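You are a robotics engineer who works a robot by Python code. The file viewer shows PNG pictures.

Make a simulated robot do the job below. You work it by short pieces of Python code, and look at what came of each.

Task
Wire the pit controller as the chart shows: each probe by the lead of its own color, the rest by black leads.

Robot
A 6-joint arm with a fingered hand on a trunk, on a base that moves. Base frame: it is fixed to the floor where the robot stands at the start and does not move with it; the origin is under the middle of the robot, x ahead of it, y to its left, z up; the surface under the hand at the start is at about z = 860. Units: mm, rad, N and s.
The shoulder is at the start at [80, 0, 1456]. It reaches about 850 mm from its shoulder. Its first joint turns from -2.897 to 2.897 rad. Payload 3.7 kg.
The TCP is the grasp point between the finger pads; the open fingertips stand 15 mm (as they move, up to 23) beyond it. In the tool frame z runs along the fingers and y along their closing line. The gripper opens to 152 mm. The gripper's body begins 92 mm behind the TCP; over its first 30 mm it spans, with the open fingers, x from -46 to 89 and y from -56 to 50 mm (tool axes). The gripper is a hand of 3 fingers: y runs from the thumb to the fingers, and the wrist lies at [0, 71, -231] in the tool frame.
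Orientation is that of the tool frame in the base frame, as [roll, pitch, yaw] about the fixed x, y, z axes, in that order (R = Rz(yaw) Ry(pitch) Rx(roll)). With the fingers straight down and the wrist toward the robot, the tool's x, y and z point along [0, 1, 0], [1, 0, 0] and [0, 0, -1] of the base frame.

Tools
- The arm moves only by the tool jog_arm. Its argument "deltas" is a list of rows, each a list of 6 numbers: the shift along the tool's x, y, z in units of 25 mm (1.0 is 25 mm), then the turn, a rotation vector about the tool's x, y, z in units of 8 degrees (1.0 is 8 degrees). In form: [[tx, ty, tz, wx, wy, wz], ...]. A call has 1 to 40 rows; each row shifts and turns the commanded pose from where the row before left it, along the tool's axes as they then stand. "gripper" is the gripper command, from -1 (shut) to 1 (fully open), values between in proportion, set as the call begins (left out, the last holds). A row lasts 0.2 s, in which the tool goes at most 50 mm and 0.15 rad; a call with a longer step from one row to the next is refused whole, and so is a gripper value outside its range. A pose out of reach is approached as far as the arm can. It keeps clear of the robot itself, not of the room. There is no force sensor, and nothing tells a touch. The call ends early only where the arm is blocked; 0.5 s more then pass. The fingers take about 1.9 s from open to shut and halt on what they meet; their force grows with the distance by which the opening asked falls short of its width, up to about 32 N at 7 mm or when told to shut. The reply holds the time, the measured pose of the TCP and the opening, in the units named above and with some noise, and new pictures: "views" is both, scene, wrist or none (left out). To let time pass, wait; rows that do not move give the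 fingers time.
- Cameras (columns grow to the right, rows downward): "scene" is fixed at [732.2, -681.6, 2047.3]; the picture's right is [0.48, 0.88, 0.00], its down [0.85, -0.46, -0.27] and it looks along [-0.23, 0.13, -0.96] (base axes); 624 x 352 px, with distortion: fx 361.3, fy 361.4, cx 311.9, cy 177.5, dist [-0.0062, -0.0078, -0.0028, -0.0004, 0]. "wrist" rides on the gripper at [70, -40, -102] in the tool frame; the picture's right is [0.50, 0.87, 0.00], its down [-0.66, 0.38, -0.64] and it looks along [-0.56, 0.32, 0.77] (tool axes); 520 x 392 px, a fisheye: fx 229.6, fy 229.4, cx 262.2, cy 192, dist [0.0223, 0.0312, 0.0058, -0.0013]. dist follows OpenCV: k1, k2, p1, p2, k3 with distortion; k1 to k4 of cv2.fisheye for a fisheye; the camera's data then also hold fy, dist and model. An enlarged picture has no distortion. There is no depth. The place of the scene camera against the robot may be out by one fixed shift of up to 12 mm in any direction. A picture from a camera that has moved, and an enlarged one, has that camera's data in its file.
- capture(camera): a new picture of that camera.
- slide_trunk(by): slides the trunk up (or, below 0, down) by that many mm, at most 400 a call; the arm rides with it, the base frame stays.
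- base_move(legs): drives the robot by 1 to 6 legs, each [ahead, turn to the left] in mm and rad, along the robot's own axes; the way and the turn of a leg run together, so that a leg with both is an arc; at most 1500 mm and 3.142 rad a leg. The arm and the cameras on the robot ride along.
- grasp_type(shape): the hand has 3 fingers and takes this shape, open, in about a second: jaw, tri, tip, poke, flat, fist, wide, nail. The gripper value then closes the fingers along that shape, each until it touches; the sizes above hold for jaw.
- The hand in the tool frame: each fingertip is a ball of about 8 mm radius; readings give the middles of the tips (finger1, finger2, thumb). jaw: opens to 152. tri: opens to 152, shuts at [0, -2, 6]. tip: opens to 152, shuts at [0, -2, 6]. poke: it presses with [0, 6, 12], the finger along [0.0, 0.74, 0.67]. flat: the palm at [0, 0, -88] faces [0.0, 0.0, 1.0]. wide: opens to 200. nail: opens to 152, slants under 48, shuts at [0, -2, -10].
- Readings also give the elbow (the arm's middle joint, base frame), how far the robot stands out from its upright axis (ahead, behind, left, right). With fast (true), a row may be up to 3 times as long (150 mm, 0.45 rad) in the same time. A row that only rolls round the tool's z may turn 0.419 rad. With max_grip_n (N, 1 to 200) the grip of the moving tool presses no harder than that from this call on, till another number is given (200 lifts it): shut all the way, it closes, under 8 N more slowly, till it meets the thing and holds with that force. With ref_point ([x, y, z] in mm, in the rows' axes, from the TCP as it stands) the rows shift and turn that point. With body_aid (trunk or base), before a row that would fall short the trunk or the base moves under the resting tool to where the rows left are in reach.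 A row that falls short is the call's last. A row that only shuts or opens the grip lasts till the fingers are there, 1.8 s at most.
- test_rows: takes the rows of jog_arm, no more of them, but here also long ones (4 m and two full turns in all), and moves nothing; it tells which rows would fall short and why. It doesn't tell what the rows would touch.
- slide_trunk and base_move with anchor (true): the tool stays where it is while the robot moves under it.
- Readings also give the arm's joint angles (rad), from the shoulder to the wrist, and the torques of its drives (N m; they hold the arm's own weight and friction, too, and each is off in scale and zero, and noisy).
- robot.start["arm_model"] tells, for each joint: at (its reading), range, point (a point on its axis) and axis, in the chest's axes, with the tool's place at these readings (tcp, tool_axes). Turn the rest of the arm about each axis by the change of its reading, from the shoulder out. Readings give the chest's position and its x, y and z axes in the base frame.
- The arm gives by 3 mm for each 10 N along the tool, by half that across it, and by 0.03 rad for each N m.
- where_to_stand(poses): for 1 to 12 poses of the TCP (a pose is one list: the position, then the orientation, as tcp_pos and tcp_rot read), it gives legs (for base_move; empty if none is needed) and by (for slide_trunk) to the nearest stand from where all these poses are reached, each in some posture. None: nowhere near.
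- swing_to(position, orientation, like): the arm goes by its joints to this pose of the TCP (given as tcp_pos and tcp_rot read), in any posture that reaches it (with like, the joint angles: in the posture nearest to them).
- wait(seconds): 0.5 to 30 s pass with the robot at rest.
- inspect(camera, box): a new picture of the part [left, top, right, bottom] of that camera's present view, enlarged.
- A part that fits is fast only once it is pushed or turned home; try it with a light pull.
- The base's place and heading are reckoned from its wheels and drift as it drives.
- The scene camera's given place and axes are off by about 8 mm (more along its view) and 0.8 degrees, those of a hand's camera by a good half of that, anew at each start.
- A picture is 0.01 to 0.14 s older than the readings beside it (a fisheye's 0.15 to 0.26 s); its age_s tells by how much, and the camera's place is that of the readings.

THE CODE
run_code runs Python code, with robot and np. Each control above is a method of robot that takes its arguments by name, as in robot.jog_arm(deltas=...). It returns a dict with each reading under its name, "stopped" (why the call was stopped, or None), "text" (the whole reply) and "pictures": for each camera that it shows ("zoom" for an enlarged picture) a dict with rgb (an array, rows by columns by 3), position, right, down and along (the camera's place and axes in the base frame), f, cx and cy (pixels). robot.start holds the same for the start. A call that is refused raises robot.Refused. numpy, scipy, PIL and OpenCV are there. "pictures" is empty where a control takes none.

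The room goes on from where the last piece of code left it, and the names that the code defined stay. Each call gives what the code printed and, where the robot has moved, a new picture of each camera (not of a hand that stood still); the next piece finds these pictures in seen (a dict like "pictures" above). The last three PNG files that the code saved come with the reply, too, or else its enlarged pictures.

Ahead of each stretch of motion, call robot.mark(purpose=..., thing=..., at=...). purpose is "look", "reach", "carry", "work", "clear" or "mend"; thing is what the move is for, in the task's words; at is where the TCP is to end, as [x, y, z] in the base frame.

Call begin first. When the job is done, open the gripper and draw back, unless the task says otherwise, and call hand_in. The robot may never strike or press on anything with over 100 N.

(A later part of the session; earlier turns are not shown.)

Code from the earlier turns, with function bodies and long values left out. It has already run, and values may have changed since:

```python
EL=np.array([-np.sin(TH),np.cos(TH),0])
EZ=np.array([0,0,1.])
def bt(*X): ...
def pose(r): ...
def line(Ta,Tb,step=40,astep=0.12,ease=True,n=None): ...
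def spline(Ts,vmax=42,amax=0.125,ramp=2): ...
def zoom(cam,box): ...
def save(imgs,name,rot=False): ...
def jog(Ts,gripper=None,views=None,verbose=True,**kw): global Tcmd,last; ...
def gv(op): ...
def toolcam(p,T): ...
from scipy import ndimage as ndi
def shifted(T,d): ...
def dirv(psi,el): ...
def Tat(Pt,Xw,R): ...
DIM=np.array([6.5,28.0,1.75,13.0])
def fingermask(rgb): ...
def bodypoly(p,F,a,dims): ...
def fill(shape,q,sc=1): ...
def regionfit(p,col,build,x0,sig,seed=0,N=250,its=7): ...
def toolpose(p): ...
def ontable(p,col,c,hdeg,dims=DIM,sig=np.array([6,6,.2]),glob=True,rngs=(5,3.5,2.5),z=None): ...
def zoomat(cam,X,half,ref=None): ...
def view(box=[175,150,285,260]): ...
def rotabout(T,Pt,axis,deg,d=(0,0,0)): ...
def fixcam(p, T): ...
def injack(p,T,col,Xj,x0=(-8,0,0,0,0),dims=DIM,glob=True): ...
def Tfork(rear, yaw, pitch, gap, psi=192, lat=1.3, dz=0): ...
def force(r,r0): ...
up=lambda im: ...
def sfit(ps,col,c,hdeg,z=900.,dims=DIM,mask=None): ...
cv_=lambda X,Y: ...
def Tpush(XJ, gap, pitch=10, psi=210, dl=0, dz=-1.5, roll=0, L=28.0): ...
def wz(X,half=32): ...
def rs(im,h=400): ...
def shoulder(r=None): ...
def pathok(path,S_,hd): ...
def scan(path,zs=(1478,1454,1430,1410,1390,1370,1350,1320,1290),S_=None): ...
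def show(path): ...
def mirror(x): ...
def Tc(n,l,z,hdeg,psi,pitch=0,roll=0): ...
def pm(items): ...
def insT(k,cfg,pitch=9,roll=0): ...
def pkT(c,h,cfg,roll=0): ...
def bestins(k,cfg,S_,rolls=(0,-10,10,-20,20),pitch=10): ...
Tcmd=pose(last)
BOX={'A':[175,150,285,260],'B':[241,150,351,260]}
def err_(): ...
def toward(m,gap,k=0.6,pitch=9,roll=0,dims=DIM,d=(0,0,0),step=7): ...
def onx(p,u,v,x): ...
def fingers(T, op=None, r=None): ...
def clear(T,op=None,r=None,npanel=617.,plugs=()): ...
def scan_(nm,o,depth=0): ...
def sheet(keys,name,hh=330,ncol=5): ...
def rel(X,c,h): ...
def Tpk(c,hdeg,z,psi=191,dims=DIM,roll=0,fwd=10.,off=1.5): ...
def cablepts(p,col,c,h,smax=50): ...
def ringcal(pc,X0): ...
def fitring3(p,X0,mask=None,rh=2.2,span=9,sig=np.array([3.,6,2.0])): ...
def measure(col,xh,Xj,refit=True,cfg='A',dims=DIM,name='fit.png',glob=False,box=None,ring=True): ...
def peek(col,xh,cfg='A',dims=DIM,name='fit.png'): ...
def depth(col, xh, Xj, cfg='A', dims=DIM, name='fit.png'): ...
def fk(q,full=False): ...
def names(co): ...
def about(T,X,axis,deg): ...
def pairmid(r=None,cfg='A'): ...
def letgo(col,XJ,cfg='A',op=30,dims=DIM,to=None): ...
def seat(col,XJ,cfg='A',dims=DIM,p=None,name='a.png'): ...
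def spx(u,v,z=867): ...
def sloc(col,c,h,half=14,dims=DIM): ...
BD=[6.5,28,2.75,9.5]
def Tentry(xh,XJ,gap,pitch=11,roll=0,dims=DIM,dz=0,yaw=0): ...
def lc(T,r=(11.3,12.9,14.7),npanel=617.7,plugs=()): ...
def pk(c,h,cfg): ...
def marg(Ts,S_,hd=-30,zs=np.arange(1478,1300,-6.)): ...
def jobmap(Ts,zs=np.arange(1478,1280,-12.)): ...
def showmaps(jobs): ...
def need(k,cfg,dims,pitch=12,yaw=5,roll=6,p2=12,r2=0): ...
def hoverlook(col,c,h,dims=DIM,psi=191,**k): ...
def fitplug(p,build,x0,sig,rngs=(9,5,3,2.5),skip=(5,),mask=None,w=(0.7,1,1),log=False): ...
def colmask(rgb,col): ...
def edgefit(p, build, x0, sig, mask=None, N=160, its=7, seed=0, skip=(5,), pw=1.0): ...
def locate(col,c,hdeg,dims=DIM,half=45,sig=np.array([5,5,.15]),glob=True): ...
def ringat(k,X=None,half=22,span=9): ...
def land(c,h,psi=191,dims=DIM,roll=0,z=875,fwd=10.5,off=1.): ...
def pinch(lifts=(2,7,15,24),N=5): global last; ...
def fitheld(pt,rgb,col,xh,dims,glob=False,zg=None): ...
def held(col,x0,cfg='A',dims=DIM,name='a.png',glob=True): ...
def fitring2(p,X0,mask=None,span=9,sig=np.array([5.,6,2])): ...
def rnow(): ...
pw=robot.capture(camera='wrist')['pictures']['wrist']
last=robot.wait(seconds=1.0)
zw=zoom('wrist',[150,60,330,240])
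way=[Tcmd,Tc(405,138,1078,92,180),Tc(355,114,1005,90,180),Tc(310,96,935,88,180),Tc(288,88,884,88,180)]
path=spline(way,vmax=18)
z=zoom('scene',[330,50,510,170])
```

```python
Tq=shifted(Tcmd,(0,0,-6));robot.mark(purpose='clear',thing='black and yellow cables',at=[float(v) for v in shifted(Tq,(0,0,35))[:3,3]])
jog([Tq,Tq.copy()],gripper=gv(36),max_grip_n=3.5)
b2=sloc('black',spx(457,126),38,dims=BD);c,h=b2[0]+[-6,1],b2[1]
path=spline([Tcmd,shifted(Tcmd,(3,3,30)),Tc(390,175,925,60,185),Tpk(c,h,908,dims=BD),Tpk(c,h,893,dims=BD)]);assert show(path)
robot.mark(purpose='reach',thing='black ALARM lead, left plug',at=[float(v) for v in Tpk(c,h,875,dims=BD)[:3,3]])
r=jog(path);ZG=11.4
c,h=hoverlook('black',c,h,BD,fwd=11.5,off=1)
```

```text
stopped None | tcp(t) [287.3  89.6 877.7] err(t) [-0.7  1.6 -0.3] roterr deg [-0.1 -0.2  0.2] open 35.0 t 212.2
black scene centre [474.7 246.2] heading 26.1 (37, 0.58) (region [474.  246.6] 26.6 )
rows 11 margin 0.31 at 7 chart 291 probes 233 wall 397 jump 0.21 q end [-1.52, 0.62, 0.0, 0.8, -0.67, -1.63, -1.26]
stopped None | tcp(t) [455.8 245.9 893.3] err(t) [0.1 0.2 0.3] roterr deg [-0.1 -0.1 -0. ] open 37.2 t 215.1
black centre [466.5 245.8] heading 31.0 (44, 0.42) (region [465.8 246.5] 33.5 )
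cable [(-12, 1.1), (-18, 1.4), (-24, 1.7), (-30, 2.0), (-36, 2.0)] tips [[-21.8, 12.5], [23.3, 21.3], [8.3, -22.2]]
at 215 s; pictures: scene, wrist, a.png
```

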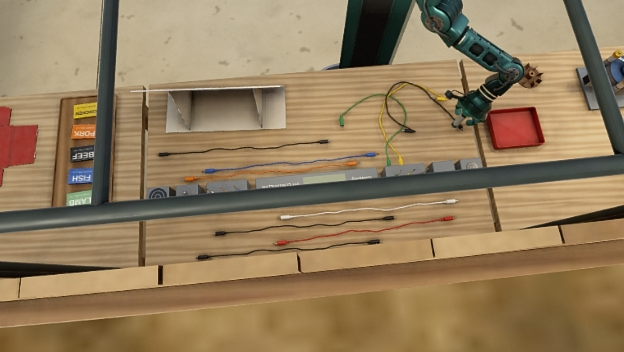

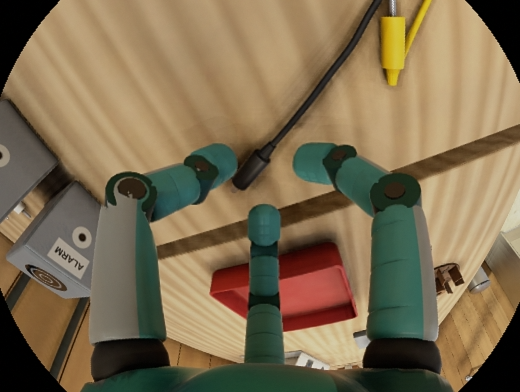

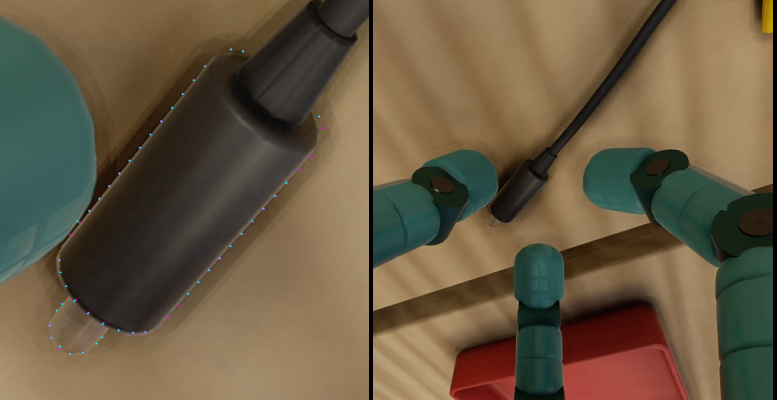

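```python
def ontable(col,c,h,dims=DIM,cfg='A'):
    p=zoom('wrist',[205,130,305,230] if cfg=='A' else [221,130,321,230]);T=pose(last);pc=fixcam(p,T);fm=ndi.binary_dilation(fingermask(p['rgb'])&~colmask(p['rgb'],col),iterations=3)
    bd=lambda x:(bt(x[0],x[1],x[3])+bt(dirv(x[2],0))*14,bt(dirv(x[2],0)),dims)
    x=edgefit(pc,bd,[c[0],c[1],np.radians(h),867.3],np.array([1.5,1.5,.04,1.]),fm,skip=(),N=120,its=6)
    x,im,st=fitplug(pc,bd,x,np.array([5,5,.1,3]),rngs=(3,2.5),skip=(),mask=fm)
    F,a,_=bd(x);Ft=T[:3,:3].T@(F-T[:3,3]);at=T[:3,:3].T@a;print('on table: front(tool)',Ft,'psi %.1f'%(np.degrees(np.arctan2(at[1],at[0]))%360),st,last['fingertips']);return x,rs(im)
r=land(c,h,dims=BD,z=874.5,fwd=11.5)
x,im=ontable('black',c,h,BD);save([im],'b.png')
```

```text
rows 3 margin 0.36 at 2 chart 423 probes 235 wall 398 jump 0.05 q end [-1.52, 0.61, 0.0, 0.75, -0.68, -1.53, -1.28]
stopped None | tcp(t) [456.  244.8 874.6] err(t) [0.7 1.3 0.1] roterr deg [-0.  -0.1 -0.5] open 37.0 t 216.1
on table: front(tool) [-22.5  -9.4   8.4] psi 190.7 (44, 0.15) [[23.6, 13.1, 6.3], [-22.5, 13.7, 6.0], [0.3, -26.2, 5.8]]
at 216 s; pictures: scene, wrist, b.png
```

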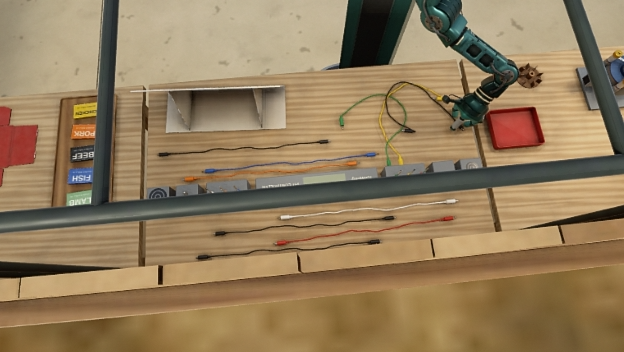

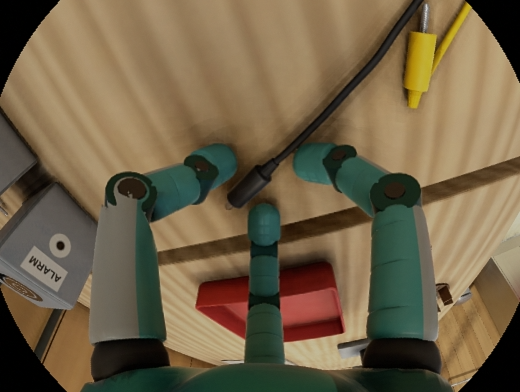

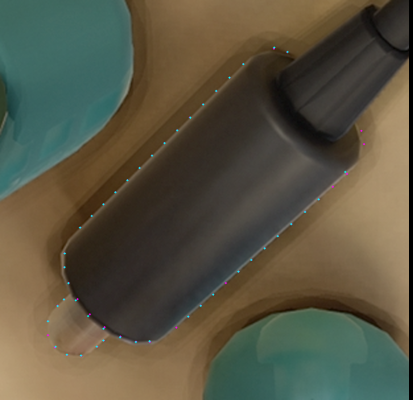

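```python
pinch(lifts=None,N=3.5);print(last['fingertips'])
ZG=9.3;x1=held('black',np.array([-23,-8.5,9.3,np.radians(190),0]),dims=BD,name='b.png')
Tq=Tcmd.copy();r=jog([shifted(Tq,(0,0,d)) for d in(2,7,15,24)]);ZG=10.8
xg=held('black',x1,dims=BD)
```

```text
after rows 13.3 875.8
[[11.2, 7.7, 5.4], [-12.8, 7.3, 5.6], [-0.3, -14.8, 7.1]]
front [-24.7  -7.4   9.2] psi 187.7 el -0.2 tip [-34.1  -8.7   9.2] (26, 0.17) [[11.2, 7.7, 5.4], [-12.8, 7.3, 5.6], [-0.3, -14.8, 7.1]]
stopped None | tcp(t) [454.4 245.3 898.9] err(t) [-0.9  1.8  0.4] roterr deg [-0.1 -0.1 -0.3] open 12.6 t 218.8
front [-24.8  -7.7  10. ] psi 188.5 el -2.1 tip [-34.2  -9.1   9.7] (21, 0.17) [[11.0, 6.2, 4.7], [-12.2, 7.0, 6.3], [-0.3, -16.4, 6.3]]
at 219 s; pictures: scene, wrist, b.png, a.png
```

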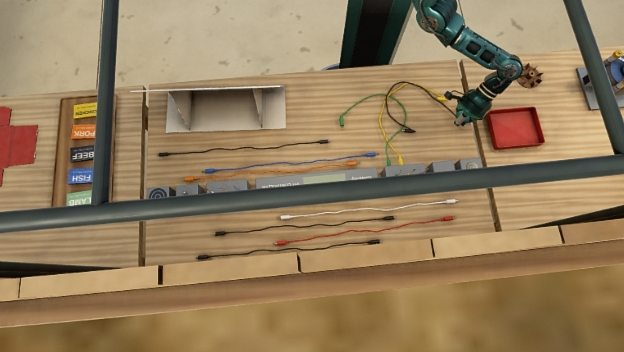

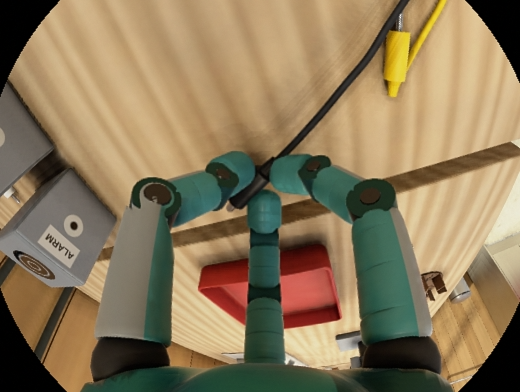

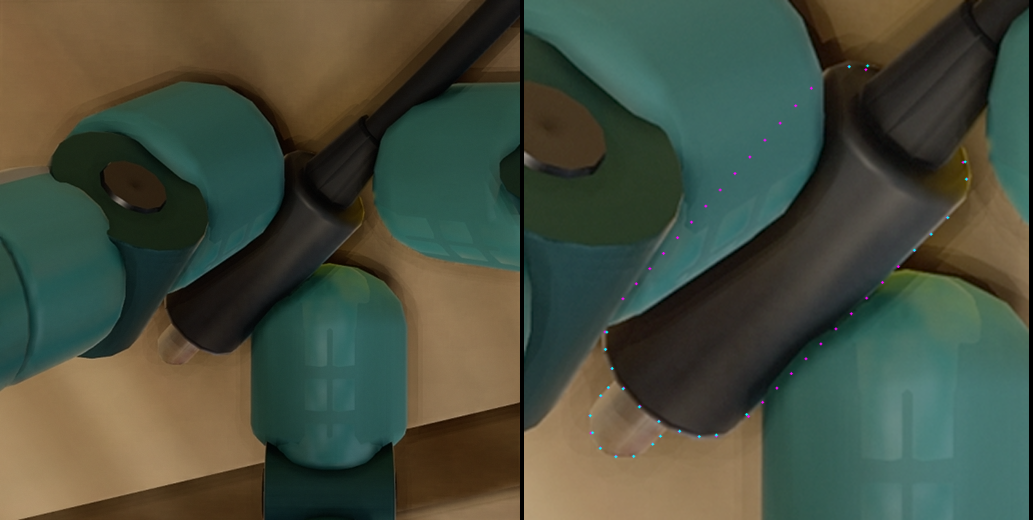

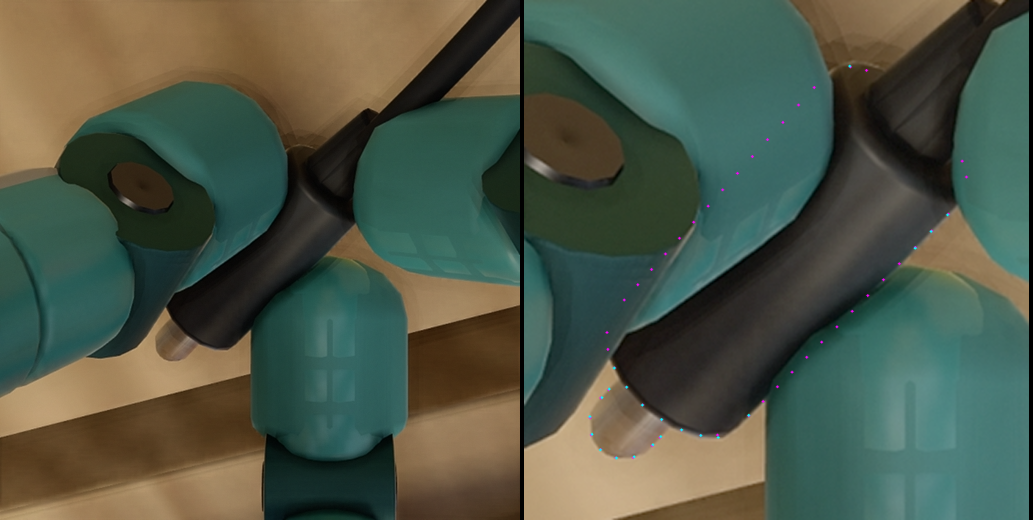

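```python
ZG=10.2;xg=held('black',xg,dims=BD,glob=False)
XJ=np.array([611,228.5,900.5])
for pi_,yw,ro in((11,5,18),(13,6,18),(13,8,22),(15,8,22)): print(pi_,yw,ro,lc(Tentry(xg,XJ,-5.5,pi_,ro,BD,yaw=yw),r=rnow(),npanel=XJ[0]))
RO,PI,YW=20,13,7
Te=Tentry(xg,XJ,13,PI,RO,BD,yaw=YW)
way=[Tcmd,shifted(Te,(-45,5,14)),Te]
path=spline(way,vmax=25);assert show(path);print(min(clear(T,13,npanel=611)[0] for T in path))
robot.mark(purpose='carry',thing='black ALARM lead, left plug',at=[float(v) for v in Te[:3,3]])
r=jog(path)
m=measure('black',xg,XJ,dims=BD)
```

```text
front [-24.4  -7.9   9.5] psi 188.4 el -1.9 tip [-33.8  -9.2   9.2] (22, 0.19) [[11.0, 6.2, 4.7], [-12.2, 7.0, 6.3], [-0.3, -16.4, 6.3]]
11 5 18 [-3.6 25.9]
13 6 18 [-2.2 24.7]
13 8 22 [-1.3 23.3]
15 8 22 [-0.3 22.3]
rows 10 margin 0.32 at 3 chart 369 probes 137 wall 312 jump 0.12 q end [-1.25, 0.58, 0.0, 0.92, -0.46, -1.45, -1.0]
19.1
stopped None | tcp(t) [561.4 228.2 902.6] err(t) [-0.4  0.7 -0.1] roterr deg [-0.2 -0.1  0.1] open 11.9 t 221.2
front [-23.1  -8.3   8.2] psi 187.4 el -5.6 tip [-32.4  -9.5   7.3] (7, 0.33)
jack [609.6 224.7 900.5] (31, 19, 0.27) tip-jack [-13.7   3.4   1.3] plug yaw 1.8 pitch 18.5
at 221 s; pictures: scene, wrist, a.png, fit.png
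```

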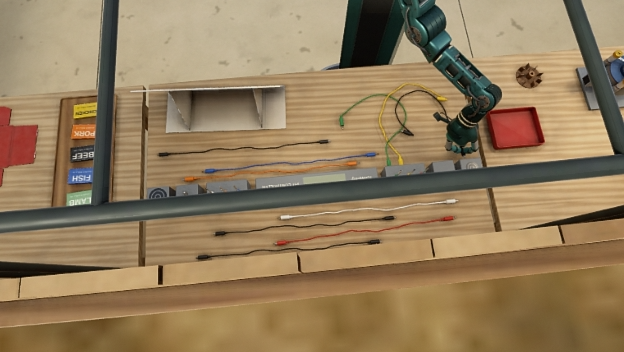

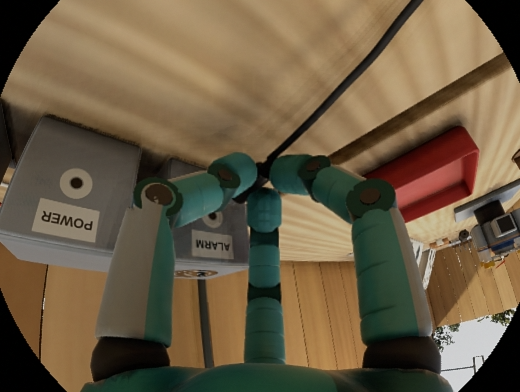

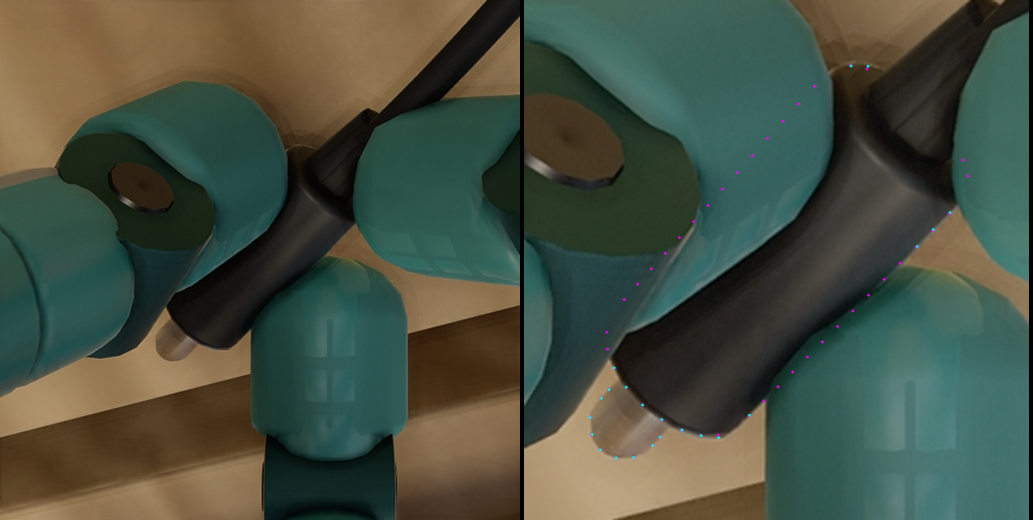

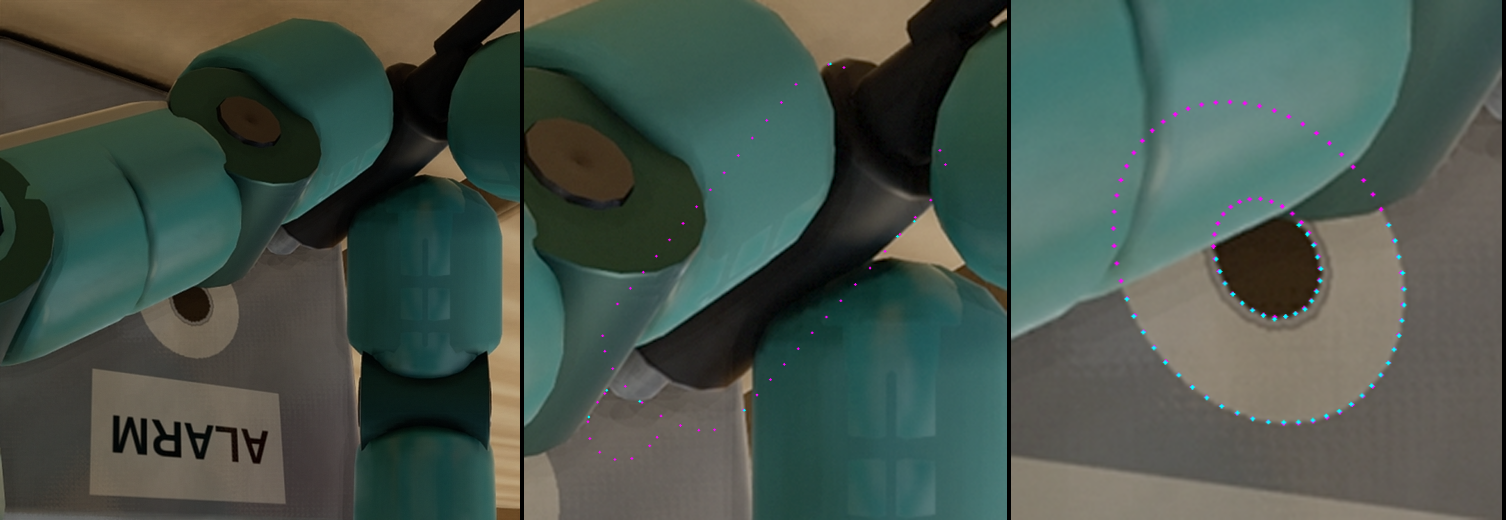

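```python
def fitheld(pt,rgb,col,xh,dims,glob=False,zg=None,wide=False):
    zg=ZG if zg is None else zg
    fm=ndi.binary_dilation(fingermask(rgb)&~colmask(rgb,col),iterations=3);Lg=dims[1]-8
    # unknowns: the point of the axis at the pinch (x, y, z), psi, el
    tox=lambda y:np.r_[y[:3]+dirv(y[3],y[4])*Lg,y[3],y[4]]
    bd=lambda y:(tox(y)[:3],dirv(y[3],y[4]),dims);g0=np.array(xh[:3])-dirv(xh[3],xh[4])*Lg;y0=np.array([g0[0],g0[1],zg,xh[3],xh[4]])
    if glob or wide: y0=regionfit(pt,col,bd,y0,np.array([2,1.5,0.05,.07,.15 if wide else .05]))
    y0=edgefit(pt,bd,y0,np.array([1.0,0.8,0.05,.035,.05 if wide else .025]),fm,N=140,its=7,skip=())
    y,im,st=fitplug(pt,bd,y0,np.array([3,3,0.15,.08,.06]),rngs=(3,2.5),mask=fm,skip=())
    return tox(y),im,st,fm
p=zoom('wrist',[215,145,290,220]);T=pose(last);pt=toolcam(fixcam(p,T),T);ims=[p['rgb']]
for zg in(10.5,11.5,12.5):
    x,im,st,_=fitheld(pt,p['rgb'],'black',np.r_[xg[:2],zg+3.5,xg[3],0.18],BD,zg=zg,wide=True);print(zg,x[:3],np.degrees(x[3:]),st,'pinch',x[:3]-20*dirv(*x[3:]),'tip',x[:3]+9.5*dirv(*x[3:]));ims.append(rs(im,520))
save(ims[1:],'a.png');print(last['fingertips'])
```

```text
10.5 [-26.6  -5.9   5.6] [183.  -14.3] (3, 0.15) pinch [-7.3 -4.9 10.5] tip [-35.8  -6.4   3.2]
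11.5 [-27.2  -5.7   6.4] [183.4 -14.6] (3, 0.16) pinch [-7.9 -4.5 11.5] tip [-36.4  -6.2   4.1]
12.5 [-26.6  -7.8  10. ] [188.6  -7.4] (7, 0.3) pinch [-7.  -4.9 12.5] tip [-35.9  -9.3   8.7]
[[11.0, 6.2, 4.7], [-10.9, 5.8, 6.4], [0.0, -14.2, 5.8]]
at 221 s; pictures: a.png
```

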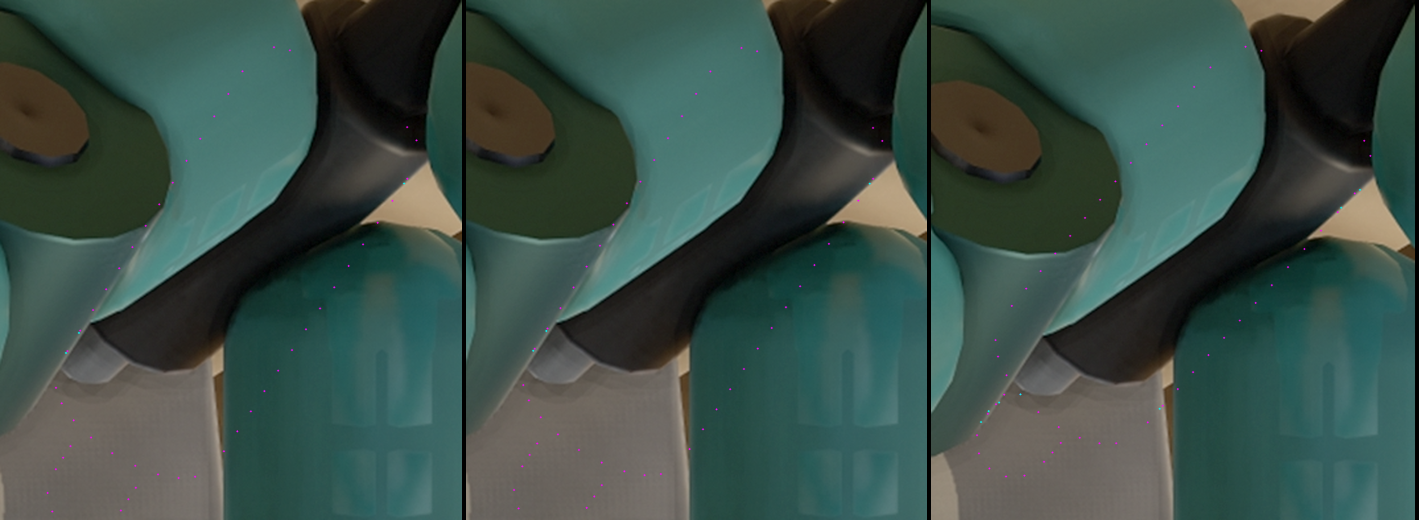

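```python
def fitheld(pt,rgb,col,xh,dims,glob=False,zg=None,wide=False):
    zg=ZG if zg is None else zg
    fm=ndi.binary_dilation(fingermask(rgb)&~(colmask(rgb,col) if col!='black' else np.zeros(rgb.shape[:2],bool)),iterations=3);Lg=dims[1]-8
    tox=lambda y:np.r_[y[:3]+dirv(y[3],y[4])*Lg,y[3],y[4]]
    bd=lambda y:(tox(y)[:3],dirv(y[3],y[4]),dims);g0=np.array(xh[:3])-dirv(xh[3],xh[4])*Lg;y0=np.array([g0[0],g0[1],zg,xh[3],xh[4]])
    if glob and col not in('black','white'): y0=regionfit(pt,col,bd,y0,np.array([2,1.5,0.05,.07,.05]))
    best=None
    for de in((0,0.08,0.16,0.24,-0.08) if wide else (0,)):
        y1=edgefit(pt,bd,y0+[0,0,0,0,de],np.array([1.2,0.8,0.05,.035,.035]),fm,N=120,its=6,skip=())
        y,im,st=fitplug(pt,bd,y1,np.array([3,3,0.15,.08,.06]),rngs=(3,2.5),mask=fm,skip=());sc=st[0]/(0.6+st[1])
        if best is None or sc>best[0]: best=(sc,y,im,st)
    return tox(best[1]),best[2],best[3],fm
ims=[]
for zg in(10.5,11.5,12.5):
    x,im,st,_=fitheld(pt,p['rgb'],'black',xg,BD,zg=zg,wide=True);print(zg,x[:3],np.degrees(x[3:]),st,'pinch',x[:3]-20*dirv(*x[3:]),'tip',x[:3]+9.5*dirv(*x[3:]));ims.append(rs(im,520))
save(ims,'a.png');_=robot.capture(camera='scene')
```

```text
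10.5 [-22.3  -7.9  13.5] [186.4   8.5] (12, 0.19) pinch [-2.6 -5.7 10.5] tip [-31.6  -8.9  14.9]
11.5 [-23.3  -7.7  14.3] [187.9   5.7] (13, 0.18) pinch [-3.6 -4.9 12.4] tip [-32.6  -9.   15.3]
12.5 [-23.4  -7.6  14.5] [188.    5.6] (14, 0.19) pinch [-3.6 -4.9 12.5] tip [-32.7  -8.9  15.4]
at 221 s; pictures: a.png
```

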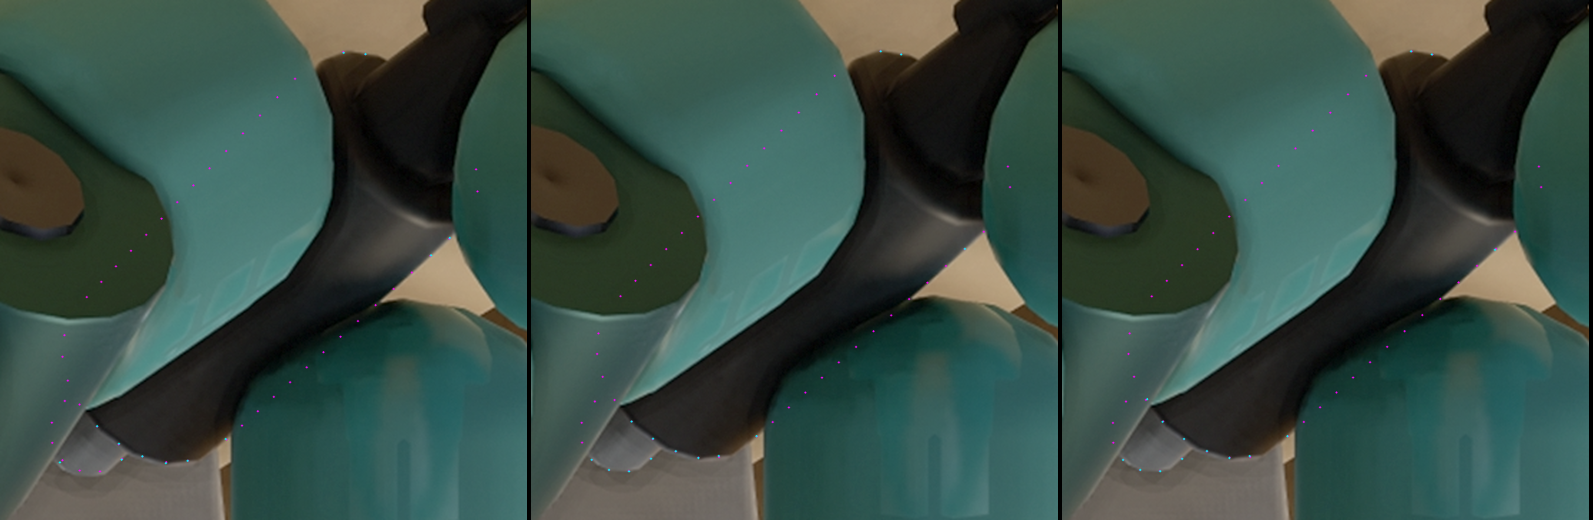

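```python
ZG=12.4;xg=x.copy();XJ=m['xj'].copy()
RO,PI,YW=20,9,6
print(lc(Tentry(xg,XJ,-5.5,PI,RO,BD,yaw=YW),r=rnow(),npanel=XJ[0]))
def toward(xh,xj,gap,pitch,roll,yaw,dims=DIM,k=0.6,d=(0,0,0),step=7):
    Tt=shifted(Tentry(xh,xj,gap,pitch,roll,dims,yaw=yaw),np.array(d)-k*err_());path=line(Tcmd,Tt,step=step,astep=0.06);assert show(path)
    return jog(path)
r=toward(xg,XJ,3,PI,RO,YW,BD)
m2=measure('black',xg,XJ,dims=BD)
```

```text
[ 2.3 28.9]
rows 2 margin 0.55 at 0 chart 372 probes 132 wall 307 jump 0.02 q end [-1.25, 0.55, 0.0, 0.97, -0.49, -1.45, -0.95]
stopped None | tcp(t) [569.5 222.5 905.9] err(t) [-0.7 -0.  -0.9] roterr deg [ 0.  -0.2  0.1] open 11.9 t 222.0
front [-23.3  -7.7  14.4] psi 188.1 el 5.8 tip [-32.6  -9.1  15.4] (14, 0.21)
jack [607.6 224.2 900.8] (24, 12, 0.24) tip-jack [-1.4 -0.1 -1.1] plug yaw 2.6 pitch 10.4
at 222 s; pictures: scene, wrist, fit.png
```

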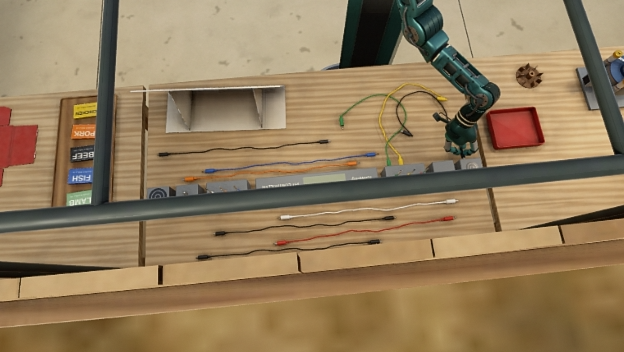

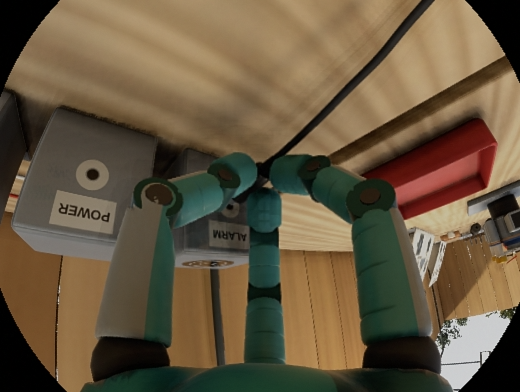

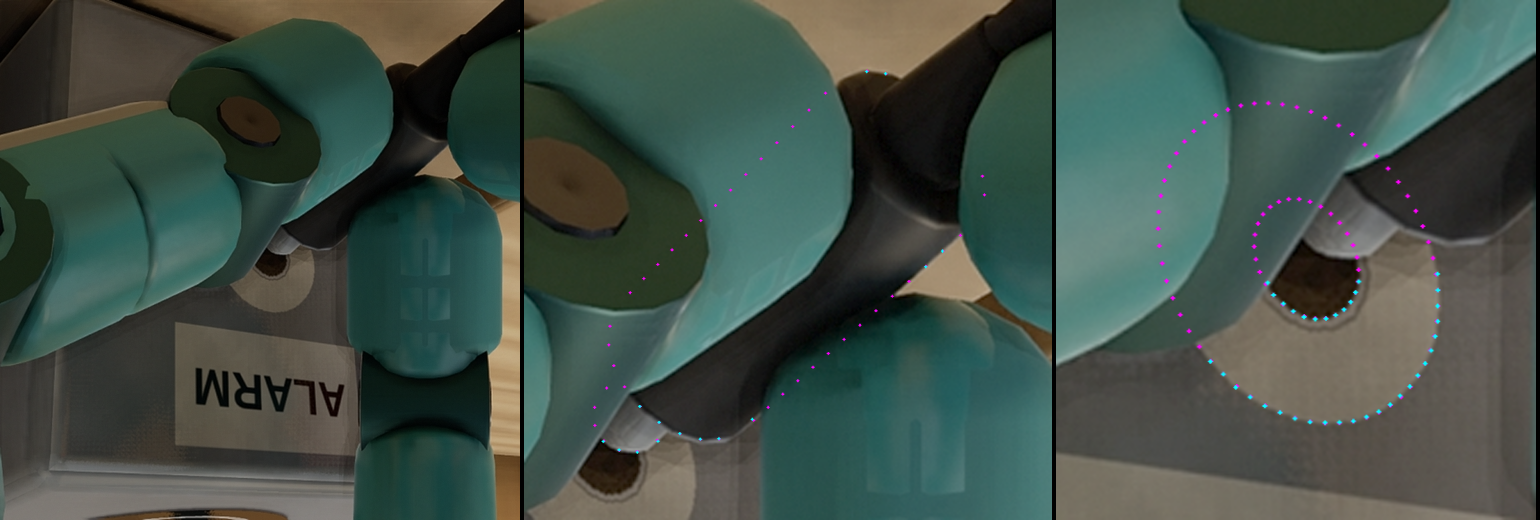

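```python
robot.mark(purpose='work',thing='black plug into the ALARM box',at=[float(v) for v in shifted(Tcmd,(8,0,0))[:3,3]])
tq0=list(last['joint torques'])
Tq=Tcmd.copy();r=jog([shifted(Tq,d) for d in((2,0.6,0.4),(4.3,0.7,0.6),(6.6,0.7,0.8),(8.6,0.7,1.0))]);print(force(last,tq0),last['fingertips'])
m3=depth('black',m2['x'],[608.8,225,900],dims=BD)
```

```text
stopped None | tcp(t) [576.6 225.4 906.8] err(t) [-2.2  2.2 -1. ] roterr deg [0.  0.  0.2] open 12.0 t 223.3
[ 3.  -0.7  0.5] [[9.9, 6.4, 4.1], [-10.9, 5.8, 6.4], [0.0, -14.2, 5.8]]
front [-22.8  -7.   14.7] psi 185.4 el 6.4 tip [-32.2  -7.9  15.7] (11, 0.27)
jack [606.4 224.7 902. ] (14, 0, 0.24) tip-jack [ 6.2  3.6 -1.6] plug yaw 5.4 pitch 10.6
pin showing 7.2 depth 2.3 hole at [610.4 228.1 900. ] miss 0.4
at 223 s; pictures: scene, wrist, fit.png
```

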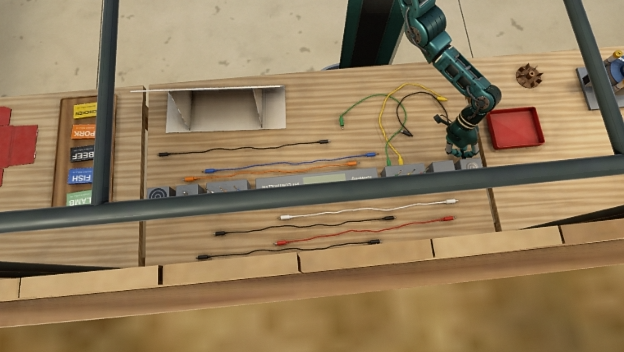

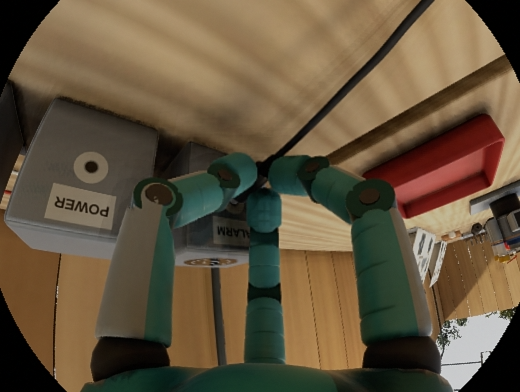

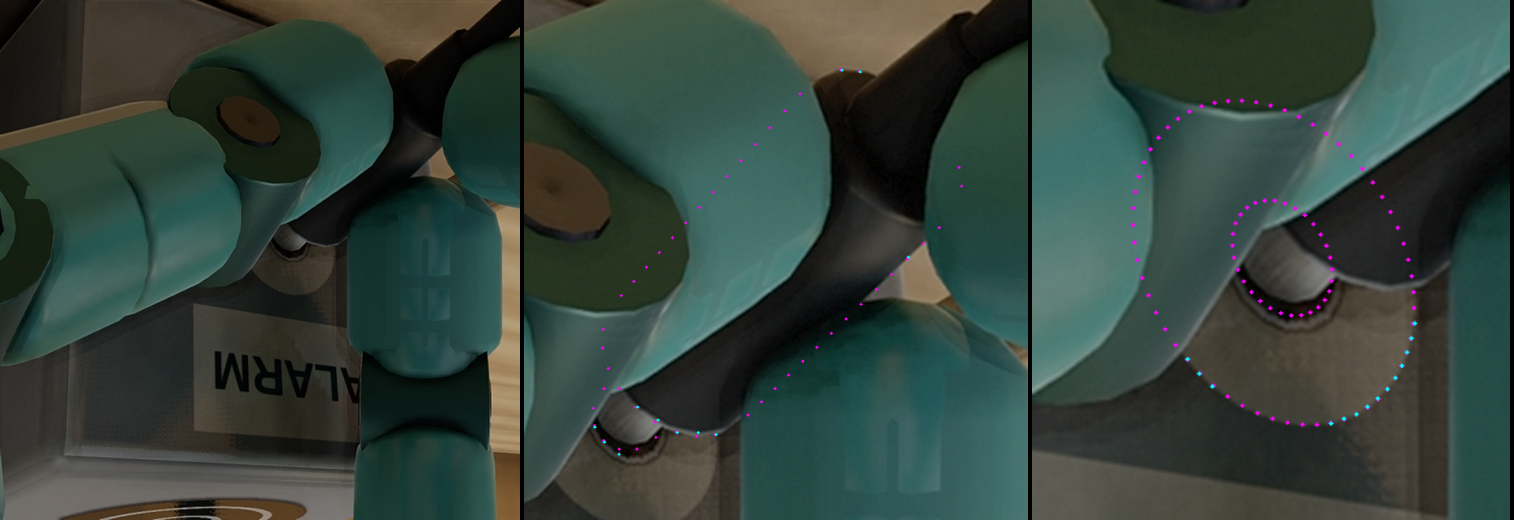

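```python
print(lc(pose(last),r=rnow(),npanel=610.4))
Tq=Tcmd.copy();r=jog([shifted(Tq,d) for d in((0.8,1.6,-0.3),(2,2.2,-0.4),(3,2.4,-0.4))]);print(force(last,tq0),last['fingertips'])
m3=depth('black',m3['x'],[610,227.5,900],dims=BD)
```

```text
[ 4.8 29. ]
stopped None | tcp(t) [578.6 226.  906. ] err(t) [-3.3  0.4 -1.4] roterr deg [-0.   0.1  0. ] open 11.9 t 224.4
[ 3.5 -0.4  2.5] [[11.0, 4.6, 5.3], [-10.9, 5.8, 6.4], [0.0, -14.2, 5.8]]
front [-21.5  -7.5  14.3] psi 186.7 el 5.6 tip [-30.9  -8.6  15.3] (13, 0.29)
jack [608.4 225.7 900.7] (14, 5, 0.34) tip-jack [ 5.   2.1 -1.3] plug yaw 3.8 pitch 10.8
pin showing 7.3 depth 2.2 hole at [611.3 227.7 898.9] miss 0.3
at 224 s; pictures: scene, wrist, fit.png
```

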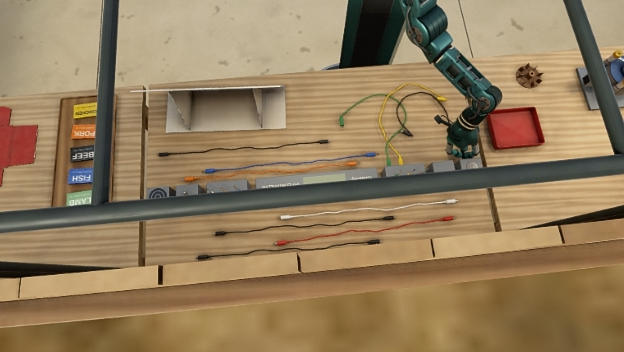

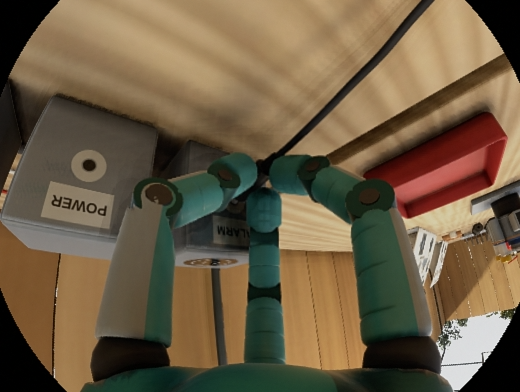

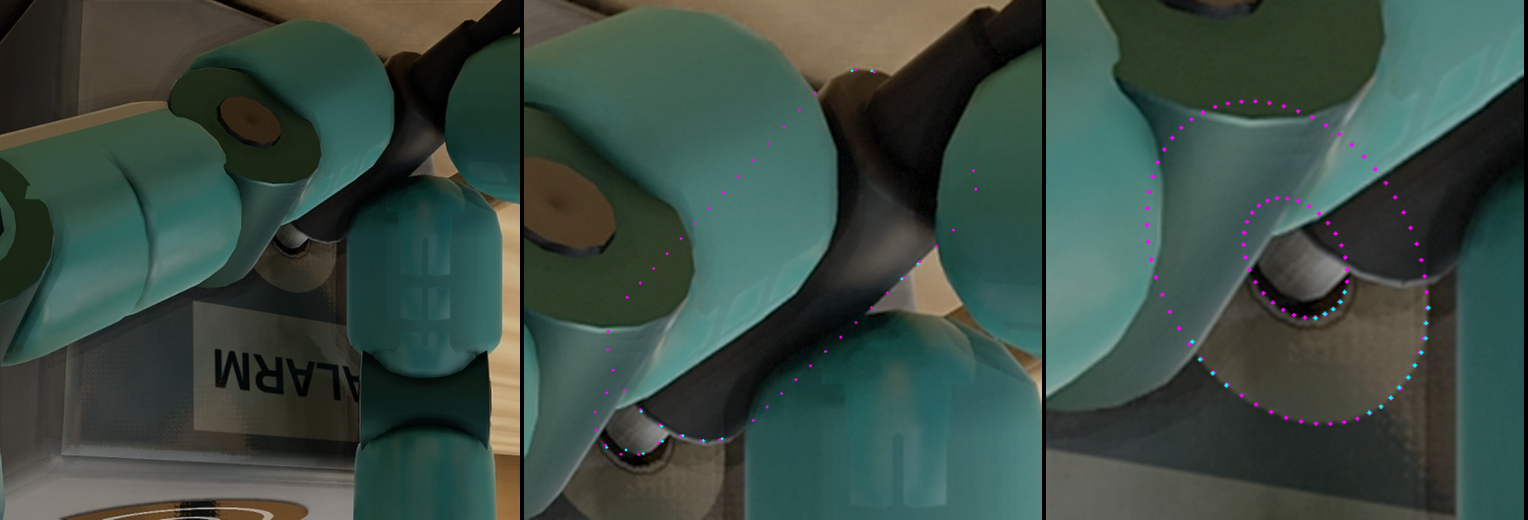

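```python
Tq=Tcmd.copy();piv=m3['hole']-err_()
r=jog([shifted(about(about(Tq,piv,-EL,-5*t),piv,EZ,-2*t),(dn,0,0)) for t,dn in((0.4,-0.7),(0.8,-0.5),(1,0.3),(1,1.2))]);print(force(last,tq0),last['fingertips'])
m3=depth('black',m3['x'],[610,227.5,900],dims=BD);print(lc(pose(last),r=rnow(),npanel=m3['hole'][0]))
```

```text
stopped None | tcp(t) [579.  228.1 908.5] err(t) [-4.7  1.4 -1.7] roterr deg [-0.2 -0.   0.1] open 11.3 t 225.7
[ 5.7 -0.6  3.2] [[9.9, 6.2, 3.3], [-10.5, 6.5, 6.4], [0.0, -14.2, 5.8]]
front [-20.9  -7.7  14.3] psi 185.1 el 5.3 tip [-30.3  -8.6  15.1] (12, 0.29)
jack [609.2 227.4 899.9] (13, 4, 0.4) tip-jack [ 3.4  1.2 -0.9] plug yaw 3.3 pitch 6.7
pin showing 7.7 depth 1.8 hole at [610.8 228.5 898.7] miss 0.2
[ 0.  30.3]
at 226 s; pictures: scene, wrist, fit.png
```

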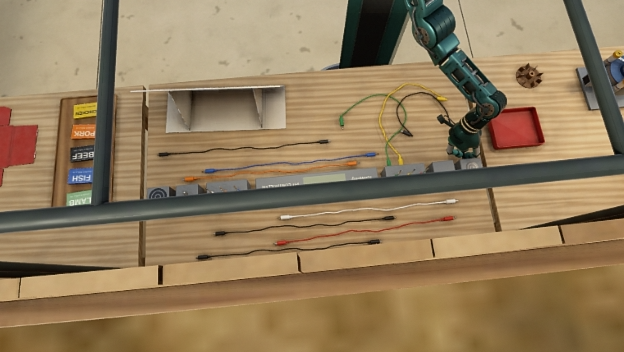

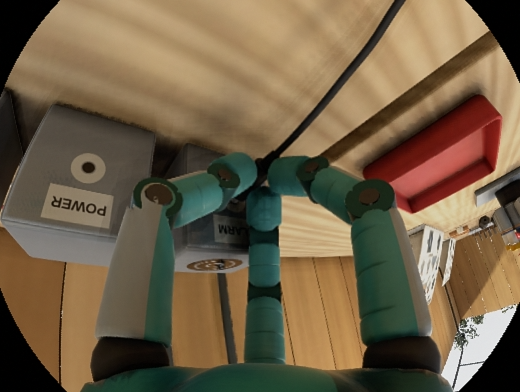

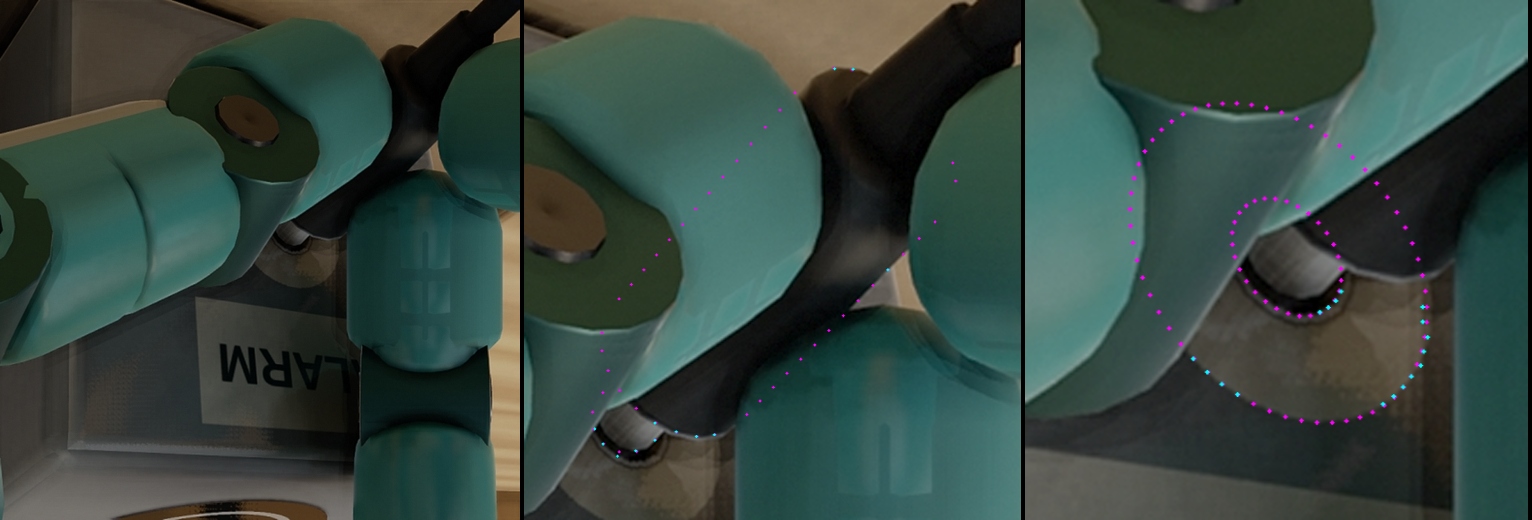

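```python
Tq=Tcmd.copy();piv=m3['hole']-err_();XJ=np.array([610.8,228.2,899.2])
r=jog([shifted(about(Tq,piv,-EL,d),(dn,0,0)) for d,dn in((2,-0.8),(4,-1.6))])
m3=depth('black',m3['x'],XJ,dims=BD,name='b.png')
jog([Tcmd.copy(),shifted(Tcmd,(-2,0,0))],gripper=gv(17))
p=zoom('wrist',BOX['A']);save([p['rgb']],'a.png')
```

```text
stopped None | tcp(t) [581.6 227.  908.7] err(t) [0.1 0.3 0.8] roterr deg [-0.2 -0.2 -0.3] open 9.3 t 226.7
front [-21.   -7.5  14.3] psi 184.8 el 5.4 tip [-30.4  -8.3  15.2] (1, 0.0)
jack [611.3 227.4 899.5] (6, 0, 0.03) tip-jack [4.6 0.2 2.1] plug yaw 3.3 pitch 10.9
pin showing 3.8 depth 5.7 hole at [610.2 227.3 900.6] miss 0.8
stopped None | tcp(t) [577.9 227.1 908.2] err(t) [-1.7  0.4  0.3] roterr deg [-0.2 -0.2 -0.2] open 17.7 t 227.8
at 228 s; pictures: scene, wrist, b.png, a.png
```

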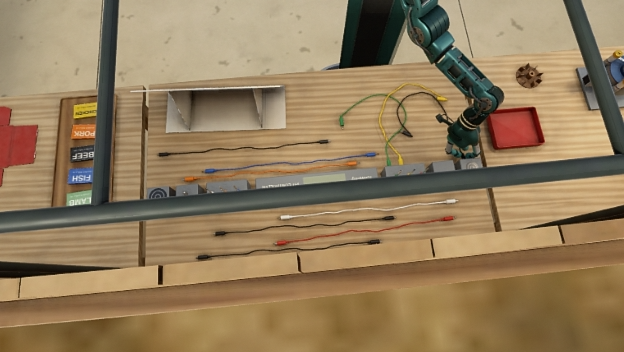

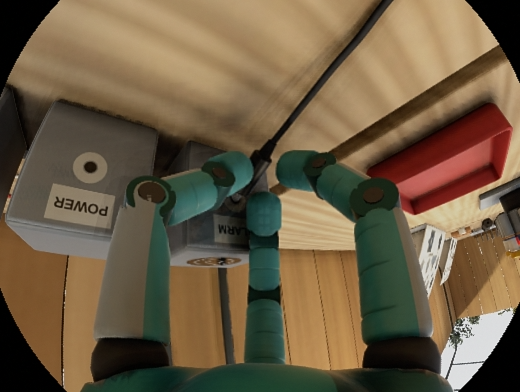

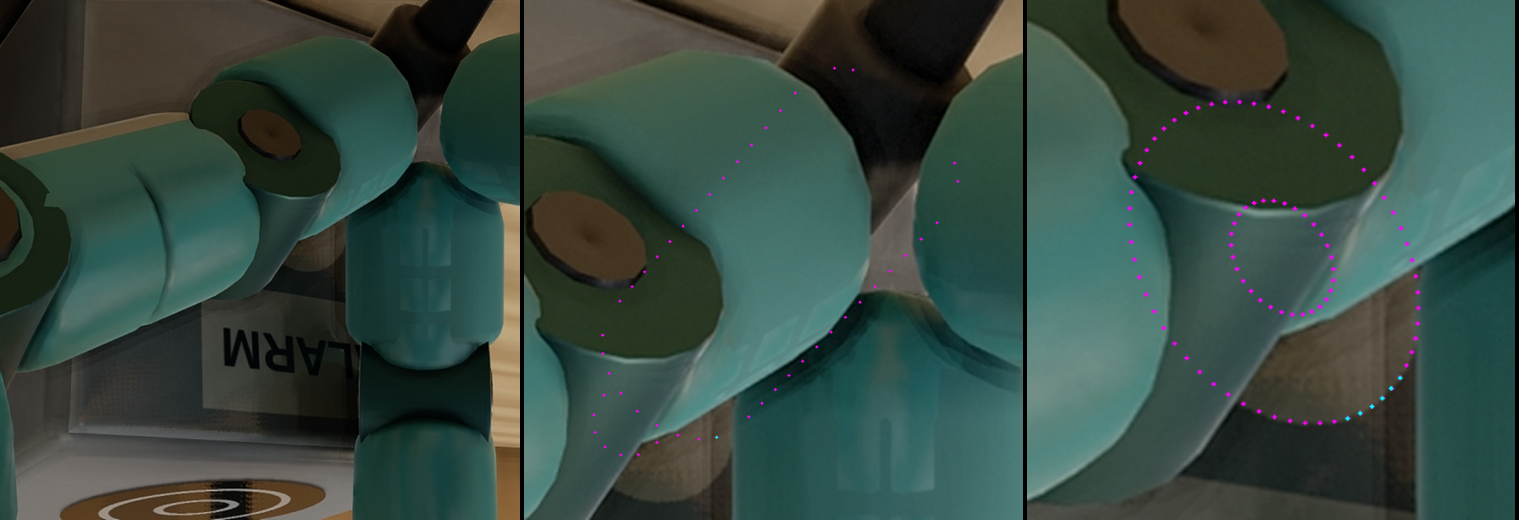

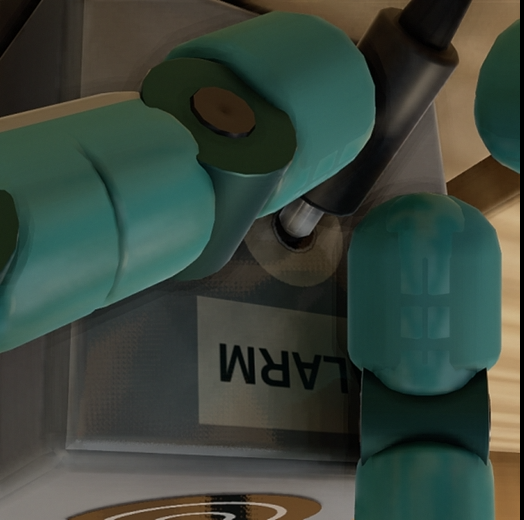

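```python
def hang(col,XJ,cfg='A',dims=DIM,x0=None,box=None,name='a.png',fixj=False):
    # plug hanging in the jack: unknowns hole (n,l,z), gap, yaw, pitch
    p=zoom('wrist',([195,125,305,235] if cfg=='A' else [221,125,331,235]) if box is None else box);T=pose(last);pc=fixcam(p,T)
    fm=ndi.binary_dilation(fingermask(p['rgb'])&~(colmask(p['rgb'],col) if col!='black' else False),iterations=3)
    bd=lambda x:(bt(x[:3]-x[3]*dirv(x[4],x[5])),bt(dirv(x[4],x[5])),[dims[0],dims[1],dims[2],max(x[3]+dims[2],dims[2]+2.)])
    best=None;sig=np.array([1.,1,1,1.2,.07,.06])
    for pit in((0.05,0.15,0.25,0.38) if x0 is None else (x0,)):
        y0=np.r_[XJ,7.3,0,pit];y1=edgefit(pc,bd,y0,sig,fm,N=140,its=7,skip=(4,))
        y,im,st=fitplug(pc,bd,y1,sig*1.5,rngs=(3,2.5),mask=fm,skip=(4,));sc=st[0]/(0.6+st[1])
        if best is None or sc>best[0]: best=(sc,y,im,st)
    y=best[1];a=dirv(y[4],y[5]);rear=y[:3]-a*(y[3]+dims[1])
    print('hole',y[:3],'gap %.1f yaw %.1f pitch %.1f'%(y[3],*np.degrees(y[4:6])),'rear',rear,best[3])
    save([p['rgb'],rs(best[2],520)],name);return dict(hole=y[:3],gap=y[3],a=a,rear=rear,pc=pc)
hg=hang('black',XJ,dims=BD);z2=zoom('scene',[435,125,495,170]);save([rs(z2['rgb'],520)],'b.png')
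```

```text
hole [609.8 227.7 900.2] gap 8.4 yaw 1.1 pitch 24.2 rear [576.6 227.1 885.3] (28, 0.24)
at 228 s; pictures: a.png, b.png
```

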